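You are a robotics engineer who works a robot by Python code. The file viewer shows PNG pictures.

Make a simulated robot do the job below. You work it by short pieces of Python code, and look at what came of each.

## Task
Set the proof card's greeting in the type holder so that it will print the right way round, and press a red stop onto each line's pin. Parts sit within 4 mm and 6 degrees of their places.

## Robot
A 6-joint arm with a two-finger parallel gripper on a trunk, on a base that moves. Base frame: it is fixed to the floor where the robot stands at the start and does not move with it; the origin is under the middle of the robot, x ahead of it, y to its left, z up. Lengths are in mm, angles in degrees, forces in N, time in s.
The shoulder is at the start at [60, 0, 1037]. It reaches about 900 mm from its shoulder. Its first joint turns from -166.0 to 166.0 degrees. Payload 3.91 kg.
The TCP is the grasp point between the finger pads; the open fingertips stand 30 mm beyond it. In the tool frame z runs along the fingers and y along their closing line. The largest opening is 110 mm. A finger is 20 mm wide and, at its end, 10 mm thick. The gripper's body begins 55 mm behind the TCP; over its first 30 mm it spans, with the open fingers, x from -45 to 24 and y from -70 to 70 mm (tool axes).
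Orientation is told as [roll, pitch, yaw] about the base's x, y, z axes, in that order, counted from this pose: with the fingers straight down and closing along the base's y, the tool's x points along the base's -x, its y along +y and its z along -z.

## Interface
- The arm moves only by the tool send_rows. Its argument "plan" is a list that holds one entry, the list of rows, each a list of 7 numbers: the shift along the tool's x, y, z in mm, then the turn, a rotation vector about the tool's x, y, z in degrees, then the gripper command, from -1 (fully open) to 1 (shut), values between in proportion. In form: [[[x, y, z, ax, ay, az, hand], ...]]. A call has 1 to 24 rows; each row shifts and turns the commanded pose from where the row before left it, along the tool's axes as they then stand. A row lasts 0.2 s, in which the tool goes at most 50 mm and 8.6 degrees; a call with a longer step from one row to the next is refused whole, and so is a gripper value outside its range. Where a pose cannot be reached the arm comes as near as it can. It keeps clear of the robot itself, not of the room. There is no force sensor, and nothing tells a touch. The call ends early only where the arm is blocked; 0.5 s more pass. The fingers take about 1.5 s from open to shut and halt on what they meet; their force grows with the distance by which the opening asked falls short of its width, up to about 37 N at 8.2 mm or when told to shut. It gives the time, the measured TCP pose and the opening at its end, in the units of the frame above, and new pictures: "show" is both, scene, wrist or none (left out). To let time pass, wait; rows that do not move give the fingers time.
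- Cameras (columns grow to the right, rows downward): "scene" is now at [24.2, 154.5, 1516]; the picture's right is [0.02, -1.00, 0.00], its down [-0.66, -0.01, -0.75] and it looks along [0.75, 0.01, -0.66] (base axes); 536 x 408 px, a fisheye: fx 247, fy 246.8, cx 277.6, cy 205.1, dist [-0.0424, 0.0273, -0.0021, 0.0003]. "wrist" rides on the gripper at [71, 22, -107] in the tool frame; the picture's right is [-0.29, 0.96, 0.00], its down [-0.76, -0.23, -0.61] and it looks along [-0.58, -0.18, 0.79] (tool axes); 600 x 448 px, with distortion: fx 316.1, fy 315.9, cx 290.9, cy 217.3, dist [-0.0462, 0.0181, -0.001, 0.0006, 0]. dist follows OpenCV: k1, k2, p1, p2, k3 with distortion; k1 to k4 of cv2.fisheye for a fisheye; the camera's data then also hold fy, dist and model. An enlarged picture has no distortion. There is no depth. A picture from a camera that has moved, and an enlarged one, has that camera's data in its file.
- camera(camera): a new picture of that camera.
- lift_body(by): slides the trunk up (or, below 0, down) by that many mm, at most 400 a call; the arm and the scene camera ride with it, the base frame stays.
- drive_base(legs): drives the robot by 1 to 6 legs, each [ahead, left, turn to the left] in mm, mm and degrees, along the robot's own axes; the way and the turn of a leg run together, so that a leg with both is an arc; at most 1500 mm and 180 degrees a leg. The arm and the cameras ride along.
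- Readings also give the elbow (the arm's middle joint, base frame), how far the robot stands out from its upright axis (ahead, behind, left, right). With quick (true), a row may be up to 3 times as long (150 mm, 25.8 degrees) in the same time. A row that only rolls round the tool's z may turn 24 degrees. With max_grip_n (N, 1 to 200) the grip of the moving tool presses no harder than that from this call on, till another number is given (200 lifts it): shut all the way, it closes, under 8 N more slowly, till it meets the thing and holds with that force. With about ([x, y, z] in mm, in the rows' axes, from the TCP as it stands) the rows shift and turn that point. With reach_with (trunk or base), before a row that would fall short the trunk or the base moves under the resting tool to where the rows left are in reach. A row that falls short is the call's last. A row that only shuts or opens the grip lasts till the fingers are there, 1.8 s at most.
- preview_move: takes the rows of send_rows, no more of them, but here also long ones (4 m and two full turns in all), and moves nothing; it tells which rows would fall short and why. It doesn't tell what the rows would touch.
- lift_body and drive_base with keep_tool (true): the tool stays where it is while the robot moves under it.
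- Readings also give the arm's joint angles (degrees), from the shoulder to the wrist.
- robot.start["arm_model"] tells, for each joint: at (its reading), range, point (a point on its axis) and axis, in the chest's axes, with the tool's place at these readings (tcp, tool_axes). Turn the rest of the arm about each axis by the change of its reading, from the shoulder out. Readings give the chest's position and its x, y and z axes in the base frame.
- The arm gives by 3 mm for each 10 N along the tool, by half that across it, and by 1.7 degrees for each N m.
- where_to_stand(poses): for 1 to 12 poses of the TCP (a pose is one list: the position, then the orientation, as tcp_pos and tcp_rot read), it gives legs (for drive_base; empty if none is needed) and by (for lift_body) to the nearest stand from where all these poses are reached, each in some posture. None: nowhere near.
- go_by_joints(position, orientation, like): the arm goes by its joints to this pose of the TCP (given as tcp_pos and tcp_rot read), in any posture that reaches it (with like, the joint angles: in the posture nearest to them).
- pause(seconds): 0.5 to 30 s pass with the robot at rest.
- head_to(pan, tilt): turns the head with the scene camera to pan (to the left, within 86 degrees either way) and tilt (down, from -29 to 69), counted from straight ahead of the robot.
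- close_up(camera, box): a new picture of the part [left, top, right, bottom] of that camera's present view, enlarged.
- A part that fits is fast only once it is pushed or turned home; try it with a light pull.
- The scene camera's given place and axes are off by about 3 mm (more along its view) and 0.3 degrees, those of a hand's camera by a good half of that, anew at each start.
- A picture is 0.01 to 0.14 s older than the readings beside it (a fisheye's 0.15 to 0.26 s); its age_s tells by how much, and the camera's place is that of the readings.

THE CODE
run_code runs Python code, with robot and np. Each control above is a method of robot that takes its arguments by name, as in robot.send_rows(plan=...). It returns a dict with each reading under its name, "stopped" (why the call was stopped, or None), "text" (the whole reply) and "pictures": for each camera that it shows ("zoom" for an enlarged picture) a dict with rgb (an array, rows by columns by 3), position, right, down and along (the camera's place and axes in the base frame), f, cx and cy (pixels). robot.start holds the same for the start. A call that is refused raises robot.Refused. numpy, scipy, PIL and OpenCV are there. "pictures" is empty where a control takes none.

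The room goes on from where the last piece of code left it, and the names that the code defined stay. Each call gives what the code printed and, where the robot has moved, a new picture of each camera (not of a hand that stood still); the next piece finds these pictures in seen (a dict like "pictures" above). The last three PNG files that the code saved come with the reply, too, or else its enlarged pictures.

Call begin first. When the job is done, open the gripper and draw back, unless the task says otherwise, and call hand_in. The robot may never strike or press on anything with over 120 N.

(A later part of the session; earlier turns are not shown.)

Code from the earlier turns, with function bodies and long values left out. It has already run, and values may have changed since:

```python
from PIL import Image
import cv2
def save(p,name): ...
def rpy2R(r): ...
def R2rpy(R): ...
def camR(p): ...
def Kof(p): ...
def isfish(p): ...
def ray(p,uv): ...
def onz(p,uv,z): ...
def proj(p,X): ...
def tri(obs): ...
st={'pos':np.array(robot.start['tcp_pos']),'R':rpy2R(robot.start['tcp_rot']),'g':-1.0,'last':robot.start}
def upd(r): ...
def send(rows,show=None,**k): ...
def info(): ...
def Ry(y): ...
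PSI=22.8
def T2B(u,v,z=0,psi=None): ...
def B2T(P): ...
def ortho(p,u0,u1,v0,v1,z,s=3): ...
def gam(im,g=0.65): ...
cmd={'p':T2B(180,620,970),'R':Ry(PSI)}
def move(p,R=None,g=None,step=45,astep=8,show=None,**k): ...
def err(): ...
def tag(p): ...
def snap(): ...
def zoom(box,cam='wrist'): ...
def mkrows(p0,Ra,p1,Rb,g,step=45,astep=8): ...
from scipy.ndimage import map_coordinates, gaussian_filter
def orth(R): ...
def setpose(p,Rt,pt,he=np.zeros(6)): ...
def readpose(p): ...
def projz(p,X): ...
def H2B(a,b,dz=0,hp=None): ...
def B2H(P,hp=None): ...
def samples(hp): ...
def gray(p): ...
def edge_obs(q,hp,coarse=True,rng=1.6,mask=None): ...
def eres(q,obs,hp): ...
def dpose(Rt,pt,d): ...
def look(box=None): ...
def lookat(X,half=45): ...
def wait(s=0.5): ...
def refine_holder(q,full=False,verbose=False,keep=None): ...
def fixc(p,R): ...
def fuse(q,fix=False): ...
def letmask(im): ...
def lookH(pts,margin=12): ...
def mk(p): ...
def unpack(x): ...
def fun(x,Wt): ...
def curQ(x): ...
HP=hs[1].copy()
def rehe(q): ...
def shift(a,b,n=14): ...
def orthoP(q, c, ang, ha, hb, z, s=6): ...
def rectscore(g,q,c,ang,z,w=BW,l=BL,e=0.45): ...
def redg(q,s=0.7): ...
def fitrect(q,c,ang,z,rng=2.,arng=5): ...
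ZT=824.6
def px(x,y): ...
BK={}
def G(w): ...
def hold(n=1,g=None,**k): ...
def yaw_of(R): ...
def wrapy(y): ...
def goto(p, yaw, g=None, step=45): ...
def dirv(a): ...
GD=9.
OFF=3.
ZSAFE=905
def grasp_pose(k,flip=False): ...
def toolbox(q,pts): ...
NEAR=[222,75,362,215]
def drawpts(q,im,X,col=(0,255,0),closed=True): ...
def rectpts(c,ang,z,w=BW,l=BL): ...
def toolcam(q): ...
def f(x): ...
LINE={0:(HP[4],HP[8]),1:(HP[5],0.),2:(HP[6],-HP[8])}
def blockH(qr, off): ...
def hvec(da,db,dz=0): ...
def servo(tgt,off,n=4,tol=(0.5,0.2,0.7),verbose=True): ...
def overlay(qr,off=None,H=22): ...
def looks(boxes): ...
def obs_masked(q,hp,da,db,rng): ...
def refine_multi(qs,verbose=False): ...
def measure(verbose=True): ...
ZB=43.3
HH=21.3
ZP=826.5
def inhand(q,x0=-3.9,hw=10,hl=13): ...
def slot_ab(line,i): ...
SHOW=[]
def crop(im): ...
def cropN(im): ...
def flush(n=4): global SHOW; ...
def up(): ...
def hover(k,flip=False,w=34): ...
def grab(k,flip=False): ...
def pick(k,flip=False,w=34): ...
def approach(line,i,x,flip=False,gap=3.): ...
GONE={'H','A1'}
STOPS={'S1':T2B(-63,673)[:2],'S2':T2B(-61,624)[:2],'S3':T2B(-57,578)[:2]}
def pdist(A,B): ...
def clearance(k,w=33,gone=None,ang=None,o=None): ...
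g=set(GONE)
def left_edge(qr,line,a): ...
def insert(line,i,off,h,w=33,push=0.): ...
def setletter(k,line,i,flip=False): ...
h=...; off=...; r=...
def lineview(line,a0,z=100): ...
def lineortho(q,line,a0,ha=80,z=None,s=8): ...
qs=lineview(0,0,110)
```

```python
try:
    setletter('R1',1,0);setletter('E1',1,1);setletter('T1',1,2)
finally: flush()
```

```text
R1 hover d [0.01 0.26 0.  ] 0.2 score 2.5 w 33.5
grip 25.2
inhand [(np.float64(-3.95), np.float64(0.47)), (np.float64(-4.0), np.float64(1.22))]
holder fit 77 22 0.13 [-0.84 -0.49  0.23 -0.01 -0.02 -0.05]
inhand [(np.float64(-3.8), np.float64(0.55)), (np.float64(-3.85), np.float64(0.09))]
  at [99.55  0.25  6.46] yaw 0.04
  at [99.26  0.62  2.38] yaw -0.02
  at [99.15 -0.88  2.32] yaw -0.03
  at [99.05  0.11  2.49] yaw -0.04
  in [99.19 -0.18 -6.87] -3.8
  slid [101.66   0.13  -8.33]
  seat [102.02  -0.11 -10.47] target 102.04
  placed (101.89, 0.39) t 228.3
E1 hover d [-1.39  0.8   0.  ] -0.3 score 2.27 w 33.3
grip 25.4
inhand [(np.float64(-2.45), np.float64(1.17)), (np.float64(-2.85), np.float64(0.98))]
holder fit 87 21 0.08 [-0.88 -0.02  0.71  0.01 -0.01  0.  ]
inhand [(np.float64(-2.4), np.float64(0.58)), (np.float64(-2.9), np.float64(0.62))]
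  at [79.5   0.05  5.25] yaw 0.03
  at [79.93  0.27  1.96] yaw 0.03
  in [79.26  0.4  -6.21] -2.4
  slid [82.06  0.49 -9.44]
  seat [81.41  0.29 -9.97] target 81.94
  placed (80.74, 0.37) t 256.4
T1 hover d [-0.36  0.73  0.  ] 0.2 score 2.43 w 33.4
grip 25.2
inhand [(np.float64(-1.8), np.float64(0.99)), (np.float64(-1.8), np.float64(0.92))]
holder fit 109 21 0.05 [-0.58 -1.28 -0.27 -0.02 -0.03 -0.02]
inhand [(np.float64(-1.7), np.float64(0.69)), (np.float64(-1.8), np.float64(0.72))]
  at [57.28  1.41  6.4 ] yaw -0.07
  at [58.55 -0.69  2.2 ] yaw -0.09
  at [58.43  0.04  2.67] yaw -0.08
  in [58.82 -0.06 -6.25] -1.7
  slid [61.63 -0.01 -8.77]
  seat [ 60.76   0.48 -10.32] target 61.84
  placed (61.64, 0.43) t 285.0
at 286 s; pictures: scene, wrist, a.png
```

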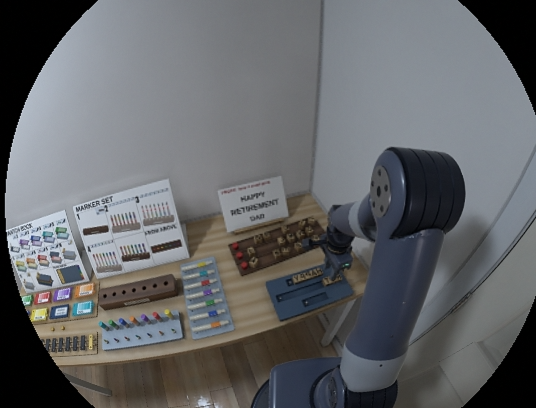

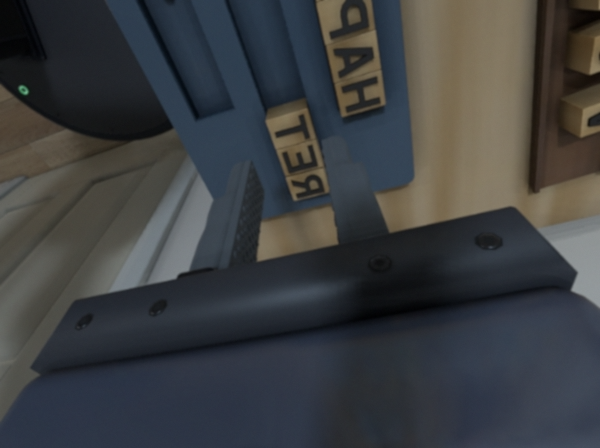

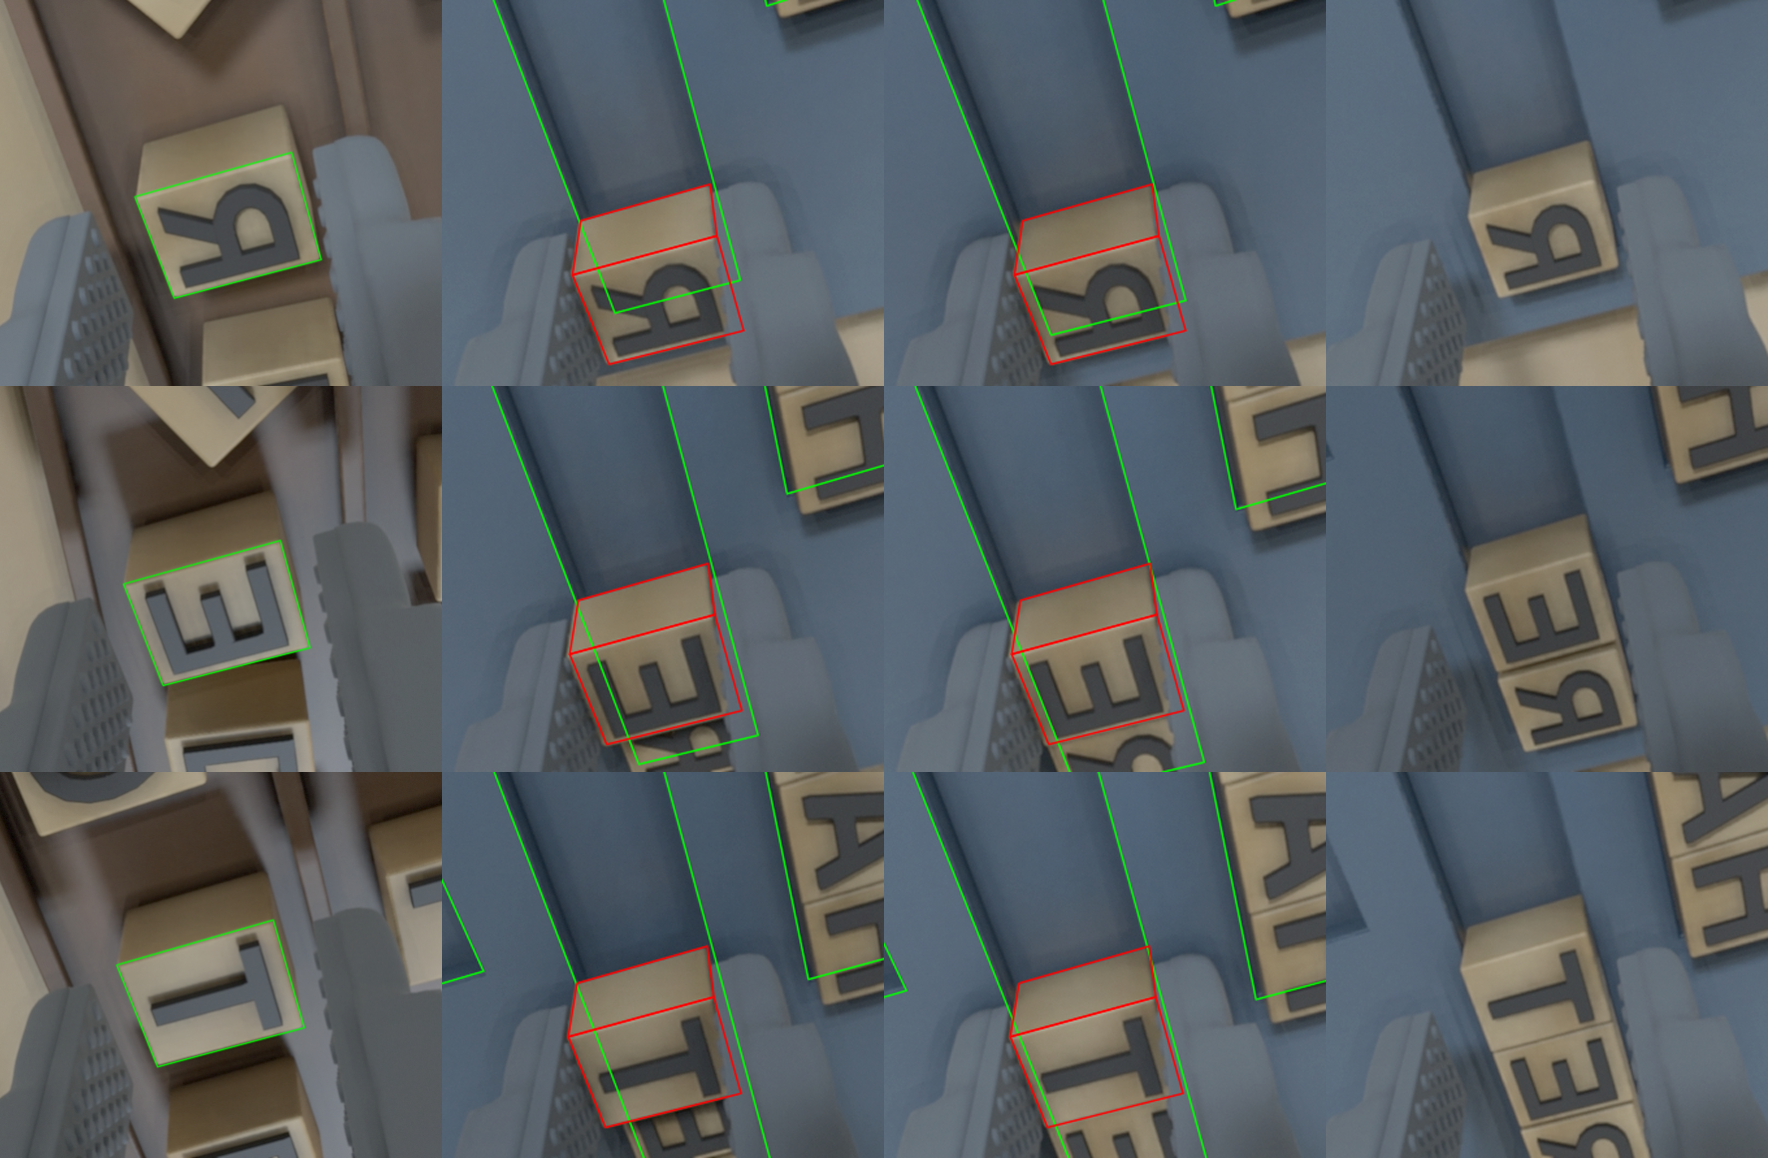

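```python
BK['I']['ang']+=180
print(clearance('I'))
try:
    setletter('I',1,3);setletter('R2',1,4);setletter('E3',1,5)
finally: flush()
```

```text
[(11.5, 'O'), (1.0, 'T2')]
I hover d [-0.47  2.6   0.  ] 0.5 score 1.91 w 33.0
Traceback (most recent call last):
  File "code36", line 5, in <module>
    setletter('I',1,3);setletter('R2',1,4);setletter('E3',1,5)
    ~~~~~~~~~^^^^^^^^^
  File "code32", line 36, in setletter
    r=pick(k,flip,33);GONE.add(k);off,h=approach(line,i,r[0][0],flip);insert(line,i,off,h)
  File "code30", line 37, in pick
    def pick(k,flip=False,w=34): hover(k,flip,w);return grab(k,flip)
                                 ~~~~~^^^^^^^^^^
  File "code30", line 28, in hover
    assert np.linalg.norm(d)<2.2 and s>1.5,'block not where expected'
           ^^^^^^^^^^^^^^^^^^^^^^^^^^^^^^^
AssertionError: block not where expected
at 291 s; pictures: scene, wrist, a.png
```

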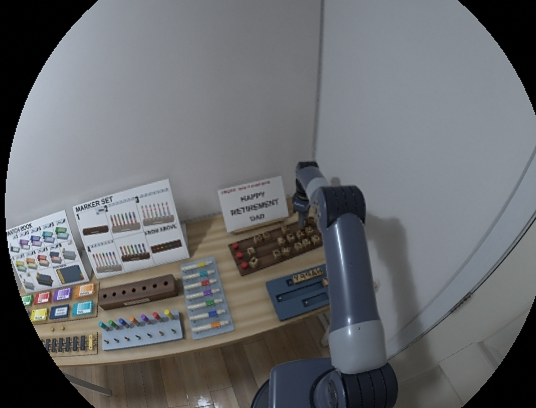

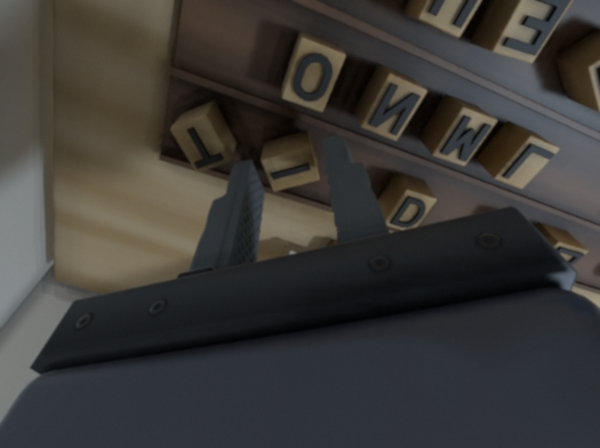

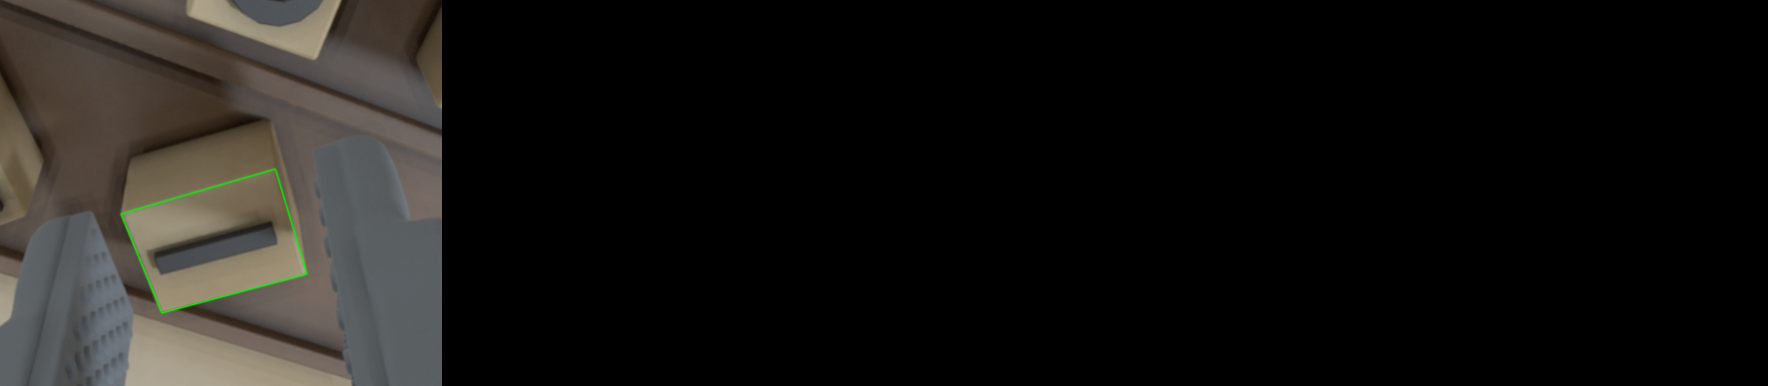

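```python
q=fuse(look([150,60,350,215]));im=gam(q['rgb']).copy()
for k in('I','T2'):
    c,ang,s=fitrect(q,BK[k]['c']+T2B(-.5,2)[:2],BK[k]['ang'],ZT,2.4);print(k,B2T([*c,0]),ang-PSI,s);drawpts(q,im,rectpts(c,ang,ZT));BK[k].update(c=c,ang=ang)
BK['I']['ang']-=180
print(clearance('I'))
Image.fromarray(im).save('b.png')
```

```text
I [211.92949199 686.94174383   0.        ] 130.64728886828055 1.8759137436552318
T2 [258.44927543 691.61397698   0.        ] 43.502550805498785 1.5674235123223879
[(7.4, 'T2'), (15.1, 'N')]
at 291 s; pictures: b.png
```

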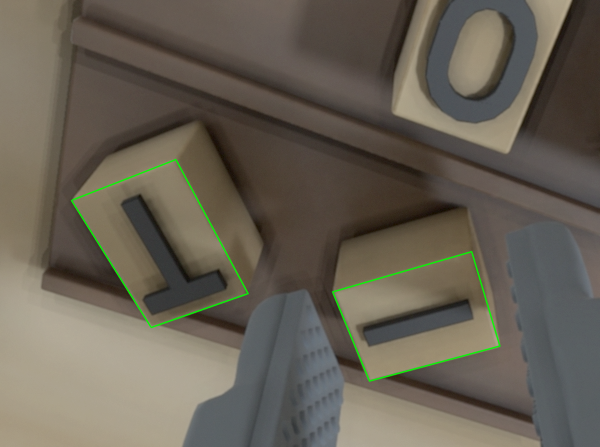

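```python
def hover(k,flip=False,w=34):
    up();p,y=grasp_pose(k,flip);goto([p[0],p[1],ZSAFE],y,G(w));move(p+[0,0,GD+10],step=25);wait()
    q=fuse(look(NEAR));c,ang,s=fitrect(q,BK[k]['c'],BK[k]['ang'],ZT,2.4)
    im=gam(q['rgb']).copy();drawpts(q,im,rectpts(c,ang,ZT));SHOW.append(cropN(im))
    d=np.r_[c-BK[k]['c'],0];print(k,'hover d',B2T(d).round(2),round(ang-BK[k]['ang'],1),'score',round(s,2),'w',st['w'],'read-cmd',B2T(q['raw']['position']-q['position']).round(1))
    assert np.linalg.norm(d)<3 and s>1.5,'block not where expected'
    BK[k].update(c=c,ang=ang)
try:
    setletter('I',1,3,True);setletter('R2',1,4);setletter('E3',1,5)
finally: flush()
```

```text
I hover d [-0.29 -0.96  0.  ] -0.4 score 1.69 w 33.0 read-cmd [-1.1 -0.8 -0.4]
grip 25.0
inhand [(np.float64(2.2), np.float64(1.15)), (np.float64(2.0), np.float64(0.58))]
holder fit 90 45 0.07 [-0.9   0.92 -0.59  0.01 -0.03  0.13]
inhand [(np.float64(2.25), np.float64(0.17)), (np.float64(2.0), np.float64(0.22))]
  at [39.17  0.13  7.08] yaw -0.09
  at [39.72 -0.55  2.58] yaw -0.13
  at [38.92 -0.19  1.53] yaw -0.11
  in [39.02  0.45 -6.64] 5.1
  slid [40.42 -0.03 -8.39]
  seat [40.57 -0.04 -9.87] target 41.74
  placed (42.69, 0.55) t 310.1
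R2 hover d [0.24 0.44 0.  ] 2.3 score 1.85 w 33.1 read-cmd [-1.2 -1.1 -0.7]
grip 25.4
inhand [(np.float64(-2.55), np.float64(1.1)), (np.float64(-2.85), np.float64(0.21))]
holder fit 105 24 0.05 [-0.59 -0.04 -0.34  0.01 -0.03  0.01]
inhand [(np.float64(-2.45), np.float64(0.65)), (np.float64(-2.9), np.float64(0.35))]
  at [19.25 -0.71  5.15] yaw -0.06
  at [18.89  0.34  2.73] yaw -0.06
  at [18.91  0.33  2.74] yaw -0.06
  at [18.32  0.01  2.23] yaw -0.07
  in [18.98 -0.08 -6.96] -2.5
  slid [21.89  0.16 -8.04]
  seat [ 21.32  -0.07 -10.55] target 21.64
  placed (20.69, 0.4) t 334.7
E3 hover d [-1.6   1.39  0.  ] 0.0 score 1.87 w 33.3 read-cmd [-0.2 -1.3 -0.7]
grip 25.2
inhand [(np.float64(-3.4), np.float64(1.18)), (np.float64(-3.7), np.float64(0.91))]
holder fit 112 32 0.1 [-0.1  -0.11 -0.26  0.01 -0.02 -0.03]
inhand [(np.float64(-3.3), np.float64(0.7)), (np.float64(-3.75), np.float64(0.68))]
  at [-1.82 -0.63  6.15] yaw -0.15
  at [-2.22  0.43  2.19] yaw -0.18
  at [-1.05 -0.5   1.75] yaw -0.13
  at [-1.4   0.5   1.48] yaw -0.18
  in [-0.28  0.31 -6.04] -3.3
  slid [ 0.97  0.17 -8.87]
  seat [  1.61   0.4  -10.38] target 1.54
  placed (0.54, 0.43) t 365.7
at 367 s; pictures: scene, wrist, a.png
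```

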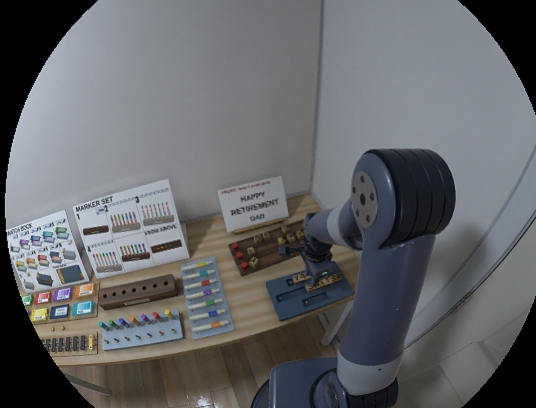

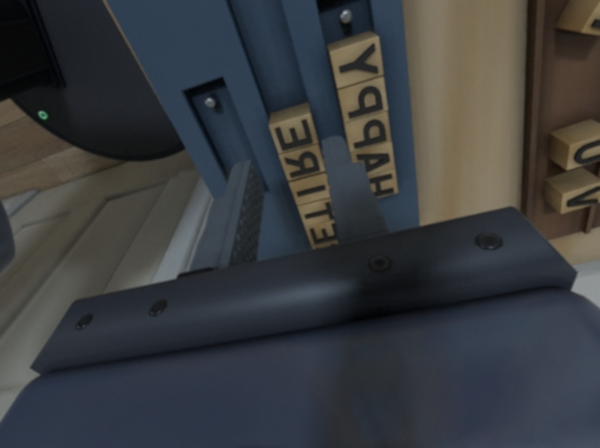

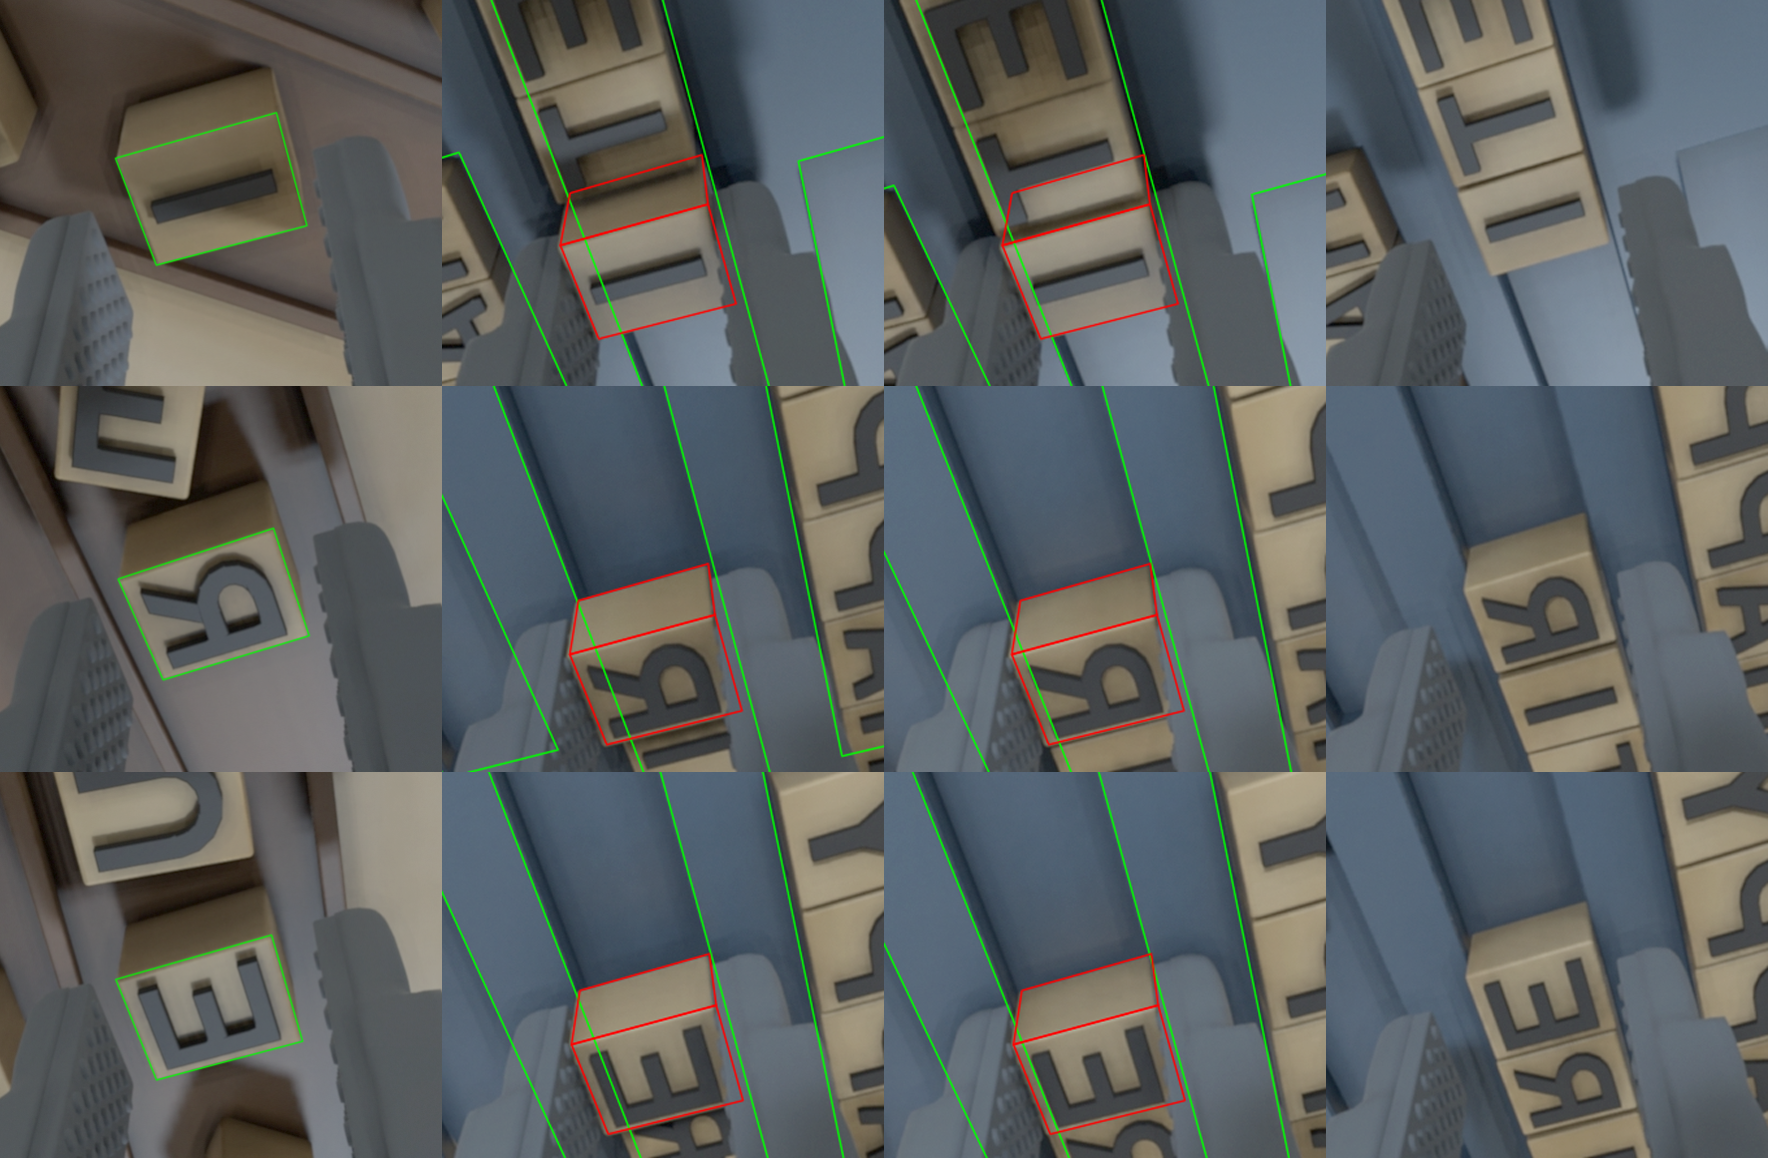

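```python
try:
    setletter('M',1,6);setletter('E2',1,7);setletter('N',1,8)
finally: flush()
```

```text
M hover d [0.22 0.59 0.  ] 0.2 score 2.4 w 33.2 read-cmd [-1.1 -0.8 -1.1]
grip 25.2
inhand [(np.float64(-5.6), np.float64(0.5)), (np.float64(-5.75), np.float64(0.84))]
holder fit 101 48 0.06 [-1.05 -0.15  0.05  0.04 -0.02 -0.07]
inhand [(np.float64(-5.4), np.float64(0.64)), (np.float64(-5.85), np.float64(0.65))]
  at [-21.01   0.12   5.26] yaw -0.16
  at [-21.32   0.78   1.67] yaw -0.18
  at [-21.32   0.79   1.66] yaw -0.18
  at [-20.75  -0.54   1.63] yaw -0.19
  in [-22.05   0.27  -6.37] -5.4
  slid [-18.64   0.29  -7.81]
  seat [-18.94   0.3  -10.1 ] target -18.56
  placed (-20.26, 0.38) t 387.7
E2 hover d [0.75 0.3  0.  ] 2.0 score 1.77 w 32.9 read-cmd [-0.7 -0.3 -0.5]
grip 25.2
inhand [(np.float64(-5.15), np.float64(0.54)), (np.float64(-5.4), np.float64(0.54))]
holder fit 89 48 0.04 [-0.73  0.41 -0.33  0.02  0.02  0.01]
inhand [(np.float64(-5.0), np.float64(0.67)), (np.float64(-5.4), np.float64(0.77))]
  at [-41.16   0.62   6.37] yaw -0.14
  at [-41.3    0.2    1.83] yaw -0.13
  in [-41.65  -0.05  -6.6 ] -5.0
  slid [-38.88   0.27  -8.2 ]
  seat [-38.3    0.31 -10.63] target -38.66
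  placed (-39.61, 0.4) t 408.2
N hover d [0.62 0.37 0.  ] -0.1 score 2.28 w 33.2 read-cmd [-0.3  0.2 -0.7]
grip 25.4
inhand [(np.float64(-4.8), np.float64(0.72)), (np.float64(-5.05), np.float64(1.23))]
holder fit 66 44 0.02 [ 0.14 -0.49  0.23 -0.    0.01  0.01]
inhand [(np.float64(-4.65), np.float64(0.69)), (np.float64(-5.1), np.float64(0.71))]
  at [-62.84  -0.35   6.48] yaw -0.1
  at [-61.36  -0.42   2.  ] yaw -0.11
  at [-61.78   0.27   1.33] yaw -0.15
  in [-62.12  -0.09  -6.41] -4.7
  slid [-58.68  -0.07  -7.89]
  seat [-58.43  -0.11 -11.23] target -58.76
  placed (-59.51, 0.41) t 427.8
at 429 s; pictures: scene, wrist, a.png
```

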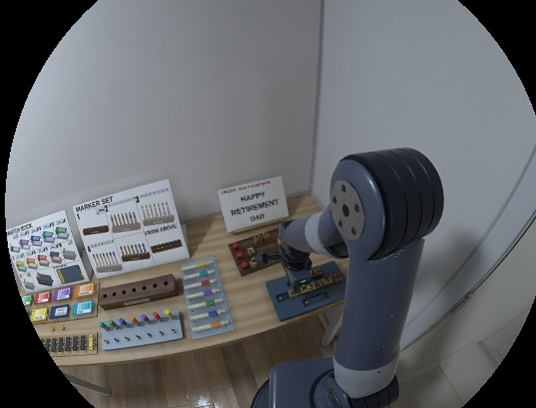

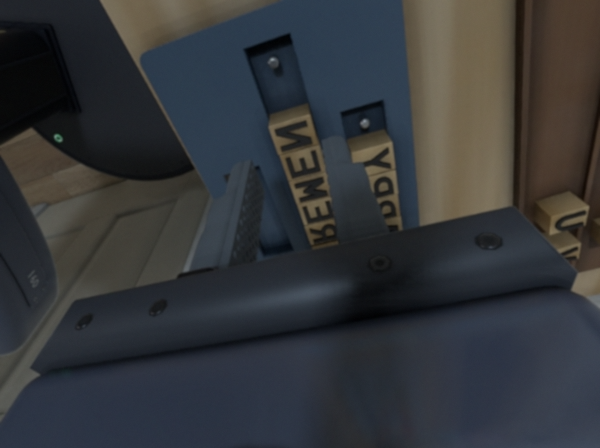

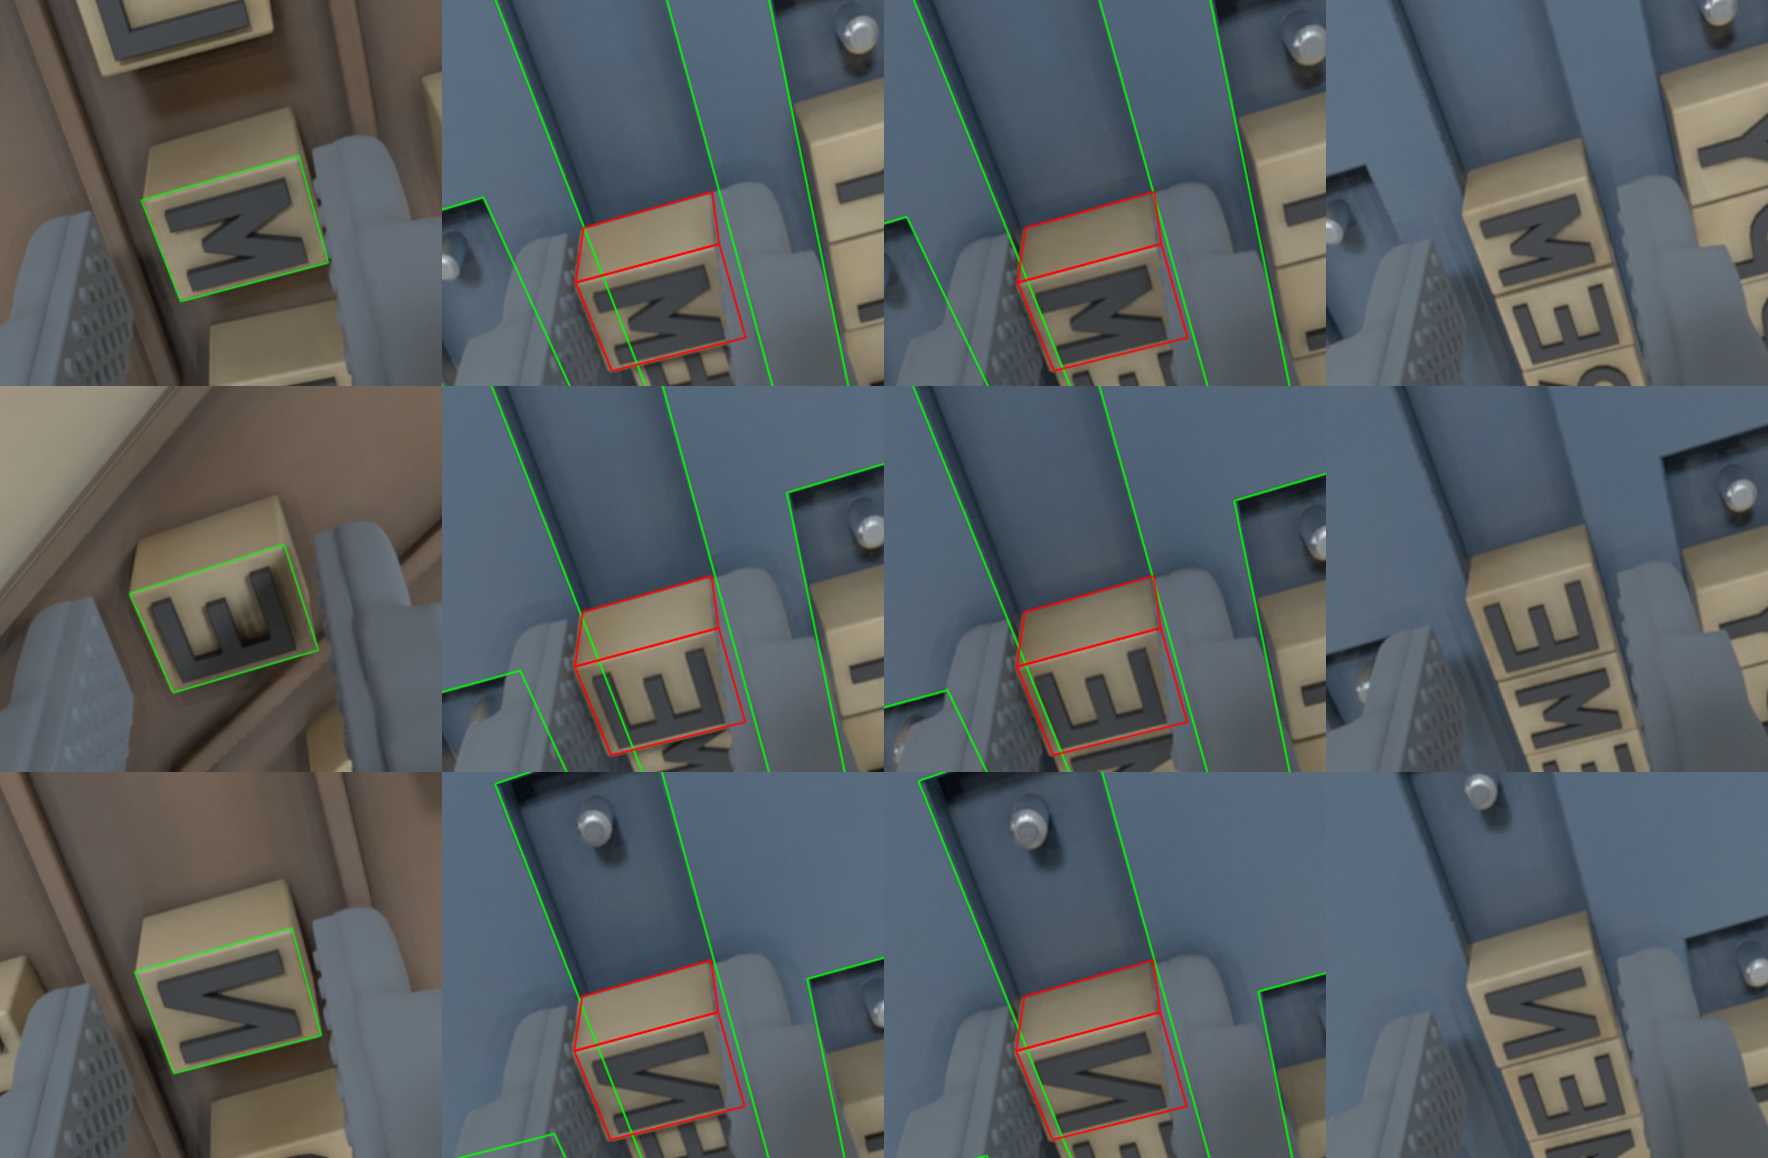

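```python
p,y=grasp_pose('T2');print(y)
goto(T2B(110,480,980),y);wait()
s=robot.camera(camera='scene')['pictures']['scene'];uv=proj(s,cmd['p']+[0,0,80])[0]
z=robot.close_up(camera='scene',box=[int(uv[0]-48),int(uv[1]-48),int(uv[0]+48),int(uv[1]+48)])['pictures']['zoom']
im=cv2.resize(gam(z['rgb']),None,fx=2,fy=2,interpolation=cv2.INTER_CUBIC);z2=dict(z);z2['f']*=2;z2['cx']=z['cx']*2+.5;z2['cy']=z['cy']*2+.5
T=lambda P:st['pos']+np.array(P,float)@st['R'].T
for zz in(-55,-85): drawpts(z2,im,T([[-45,-70,zz],[24,-70,zz],[24,70,zz],[-45,70,zz]]))
Image.fromarray(im).save('a.png')
for P in([-45,-70,-55],[24,-70,-55],[-45,70,-55]): print(B2T(p+Ry(y)@np.array(P)).round())
```

```text
-23.697449194501218
[337. 670. 901.]
[287. 622. 901.]
[241. 771. 901.]
at 431 s; pictures: scene, wrist, a.png
```

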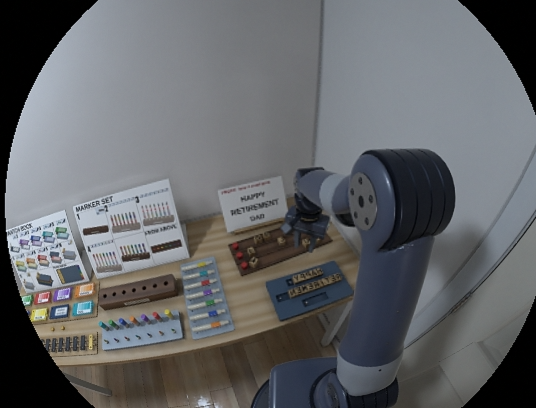

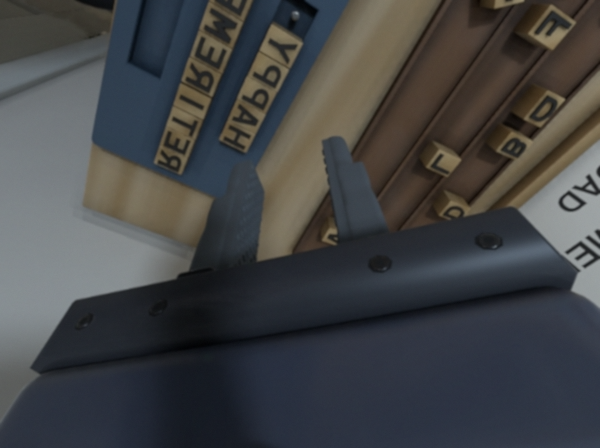

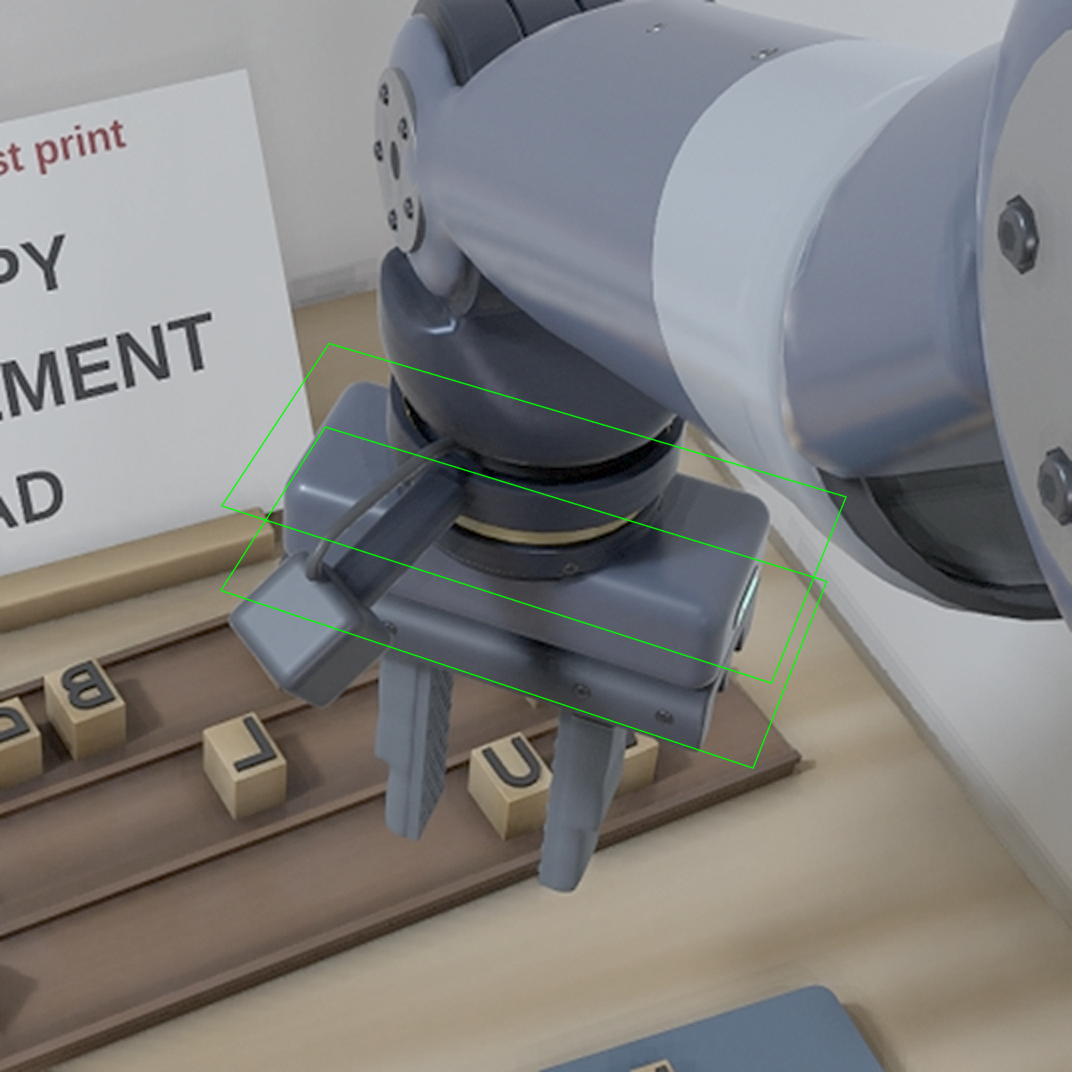

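```python
try:
    goto(T2B(200,640,ZSAFE),y)
    r=pick('T2',False,33);GONE.add('T2');move(T2B(200,620,ZSAFE))
    off,h=approach(1,9,r[0][0]);insert(1,9,off,h,push=.3)
finally: flush()
```

```text
T2 hover d [-0.49 -1.26  0.  ] -0.1 score 2.07 w 33.2 read-cmd [ 1.2  0.2 -0.7]
grip 25.1
inhand [(np.float64(-3.5), np.float64(0.63)), (np.float64(-3.55), np.float64(0.32))]
holder fit 48 35 0.01 [ 0.03  0.13 -0.32  0.    0.01 -0.02]
Traceback (most recent call last):
  File "code41", line 5, in <module>
    off,h=approach(1,9,r[0][0]);insert(1,9,off,h,push=.3)
          ~~~~~~~~^^^^^^^^^^^^^
  File "code30", line 42, in approach
    assert inf['n']>50 and inf['nend']>4 and inf['res']<.2 and abs(inf['d'][:3]).max()<2.5,'holder not where expected'
           ^^^^^^^^^^^^^^^^^^^^^^^^^^^^^^^^^^^^^^^^^^^^^^^^^^^^^^^^^^^^^^^^^^^^^^^^^^^^^^^
AssertionError: holder not where expected
at 443 s; pictures: scene, wrist, a.png
```

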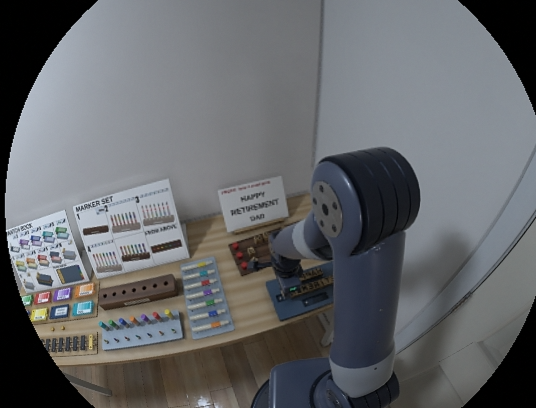

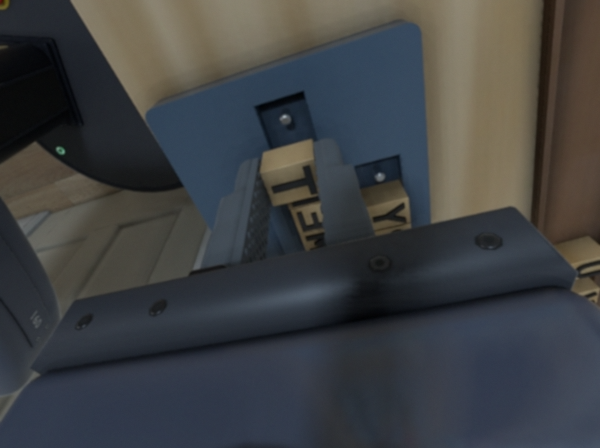

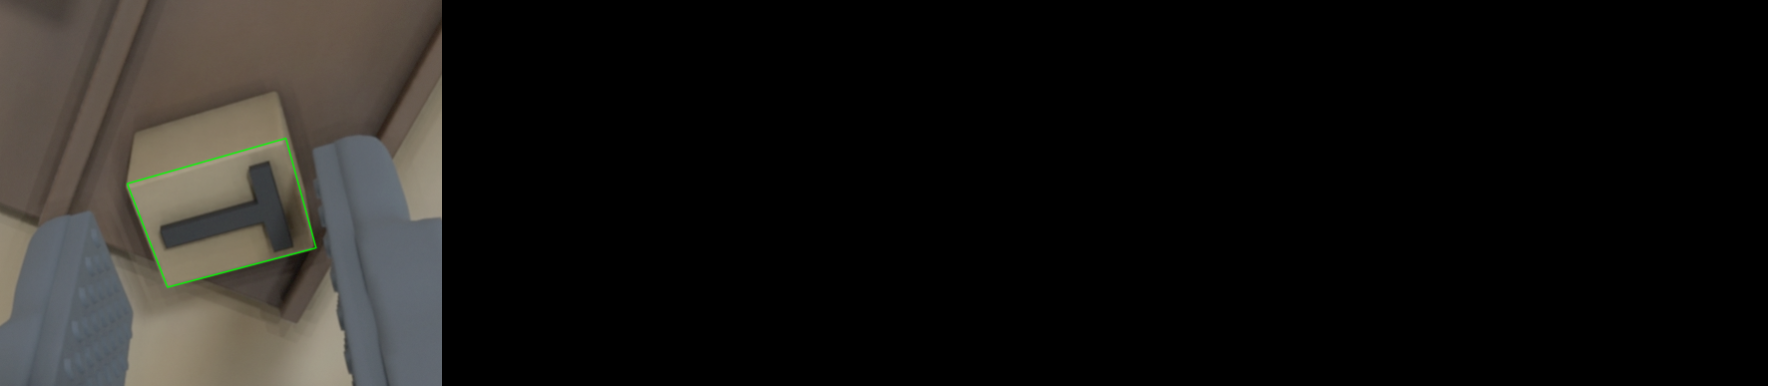

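```python
def approach(line,i,x,flip=False,gap=3.,here=False):
    a,b=slot_ab(line,i);y=HP[3]+(90 if flip else -90);sx=-1 if flip else 1
    if not here:
        up();goto([*H2B(a-gap-1+sx*x,b)[:2],ZSAFE],y);move(H2B(a-gap-1+sx*x,b,ZB+18),step=25);wait()
    qr=measure(False);inf=qr['info'];print('holder fit',inf['n'],inf['nend'],round(inf['res'],2),inf['d'].round(2))
    assert inf['n']>30 and inf['nend']>4 and inf['res']<.2 and abs(inf['d'][:3]).max()<2.5,'holder not where expected'
    r=inhand(qr,x);print('inhand',r)
    if not flip and abs(r[0][0]-x)<1.5: x=r[0][0]
    elif not flip: raise Exception('block moved in hand')
    off=np.array([x,-0.1,ZB]);h,ye=blockH(qr,off)
    move(cmd['p']+hvec(a-gap-h[0],b-h[1],6-h[2]),Ry(yaw_of(cmd['R'])-ye*.5),step=10);wait()
    for it in range(5):
        qr=measure(False);h,ye=blockH(qr,off);e=np.array([a-gap,b,2.5])-h;print('  at',h.round(2),'yaw',round(ye,2),qr['info']['n'])
        assert abs(e[:2]).max()<3
        if it==4 or (it>0 and abs(e[1])<.35 and abs(e[0])<1 and h[2]<3.8): break
        move(cmd['p']+hvec(e[0] if abs(e[0])>.7 else 0,e[1]*.7,min(e[2],0)),step=5);wait()
    SHOW.append(crop(overlay(qr,off,HH)));return off,h
try:
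    off,h=approach(1,9,r[0][0],gap=2.7,here=True);insert(1,9,off,h,push=.3)
finally: flush()
qs=lineview(1,0,170);Image.fromarray(lineortho(qs[0],1,0,125,z=ZP,s=7)).save('b.png')
```

```text
holder fit 48 35 0.01 [ 0.03  0.14 -0.31  0.    0.   -0.02]
inhand [(np.float64(-3.3), np.float64(0.73)), (np.float64(-3.65), np.float64(0.84))]
  at [-81.01   0.63   6.02] yaw -0.09 48
  at [-81.82   0.3    2.54] yaw -0.15 47
  in [-81.48  -0.51  -5.71] -3.35
  slid [-78.52  -0.33  -8.98]
  seat [-79.16  -0.25 -10.51] target -78.56
  placed (-79.51, 0.47) t 451.1
   fit 161 59 0.05 [-0.09 -1.37 -0.48 -0.04  0.03 -0.08]
at 455 s; pictures: scene, wrist, a.png, b.png
```

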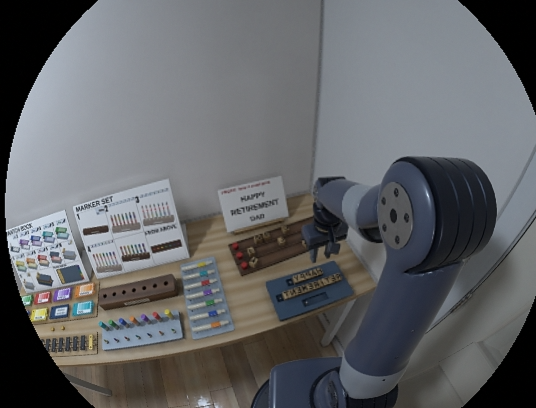

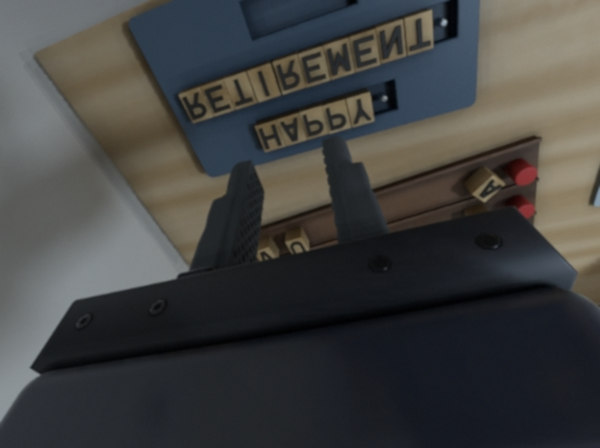

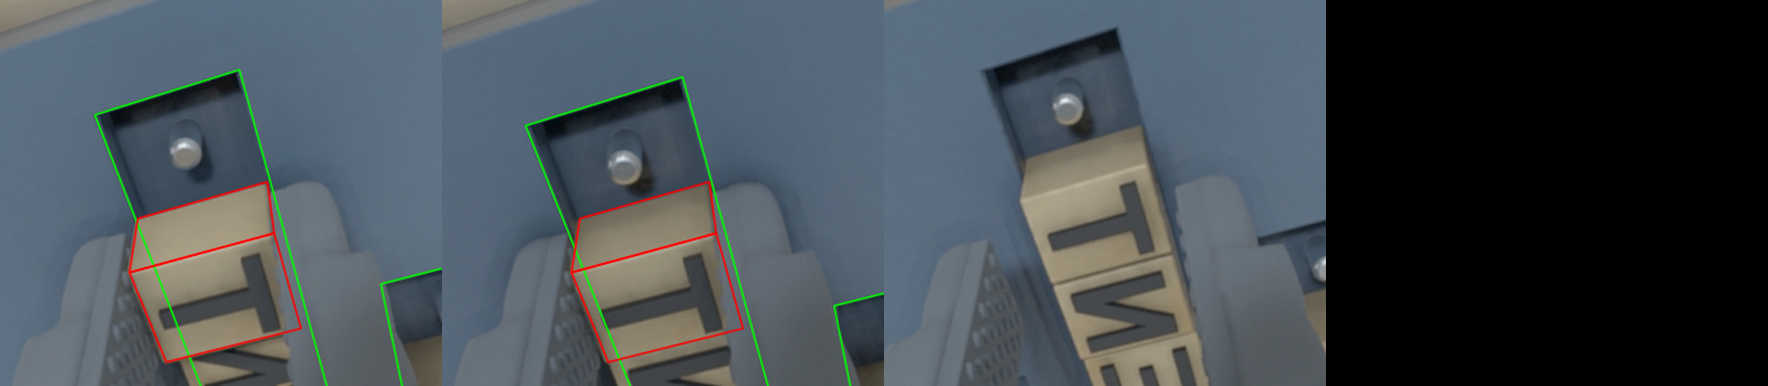

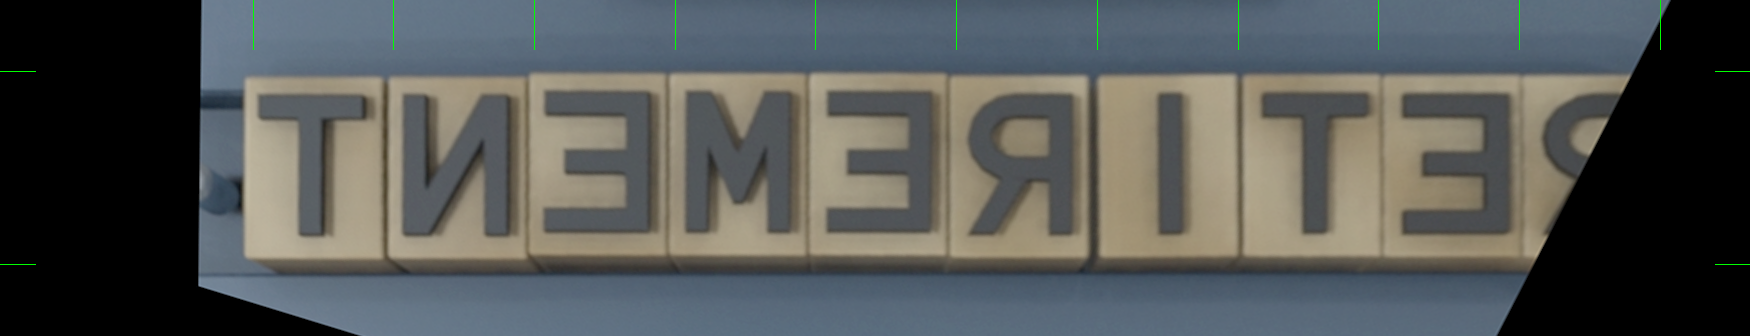

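```python
goto(T2B(-30,620,930),HP[3]);wait();qa=fuse(look([200,0,400,170]))
goto(T2B(-50,625,930),HP[3]-90);wait();qb=fuse(look([180,30,420,200]))
Image.fromarray(np.hstack([gam(ortho(q,-90,80,550,700,826,5)) for q in (qa,qb)])).save('a.png')
Image.fromarray(np.hstack([gam(q['rgb']) for q in (qa,qb)])).save('b.png')
```

```text
at 461 s; pictures: scene, wrist, a.png, b.png
```

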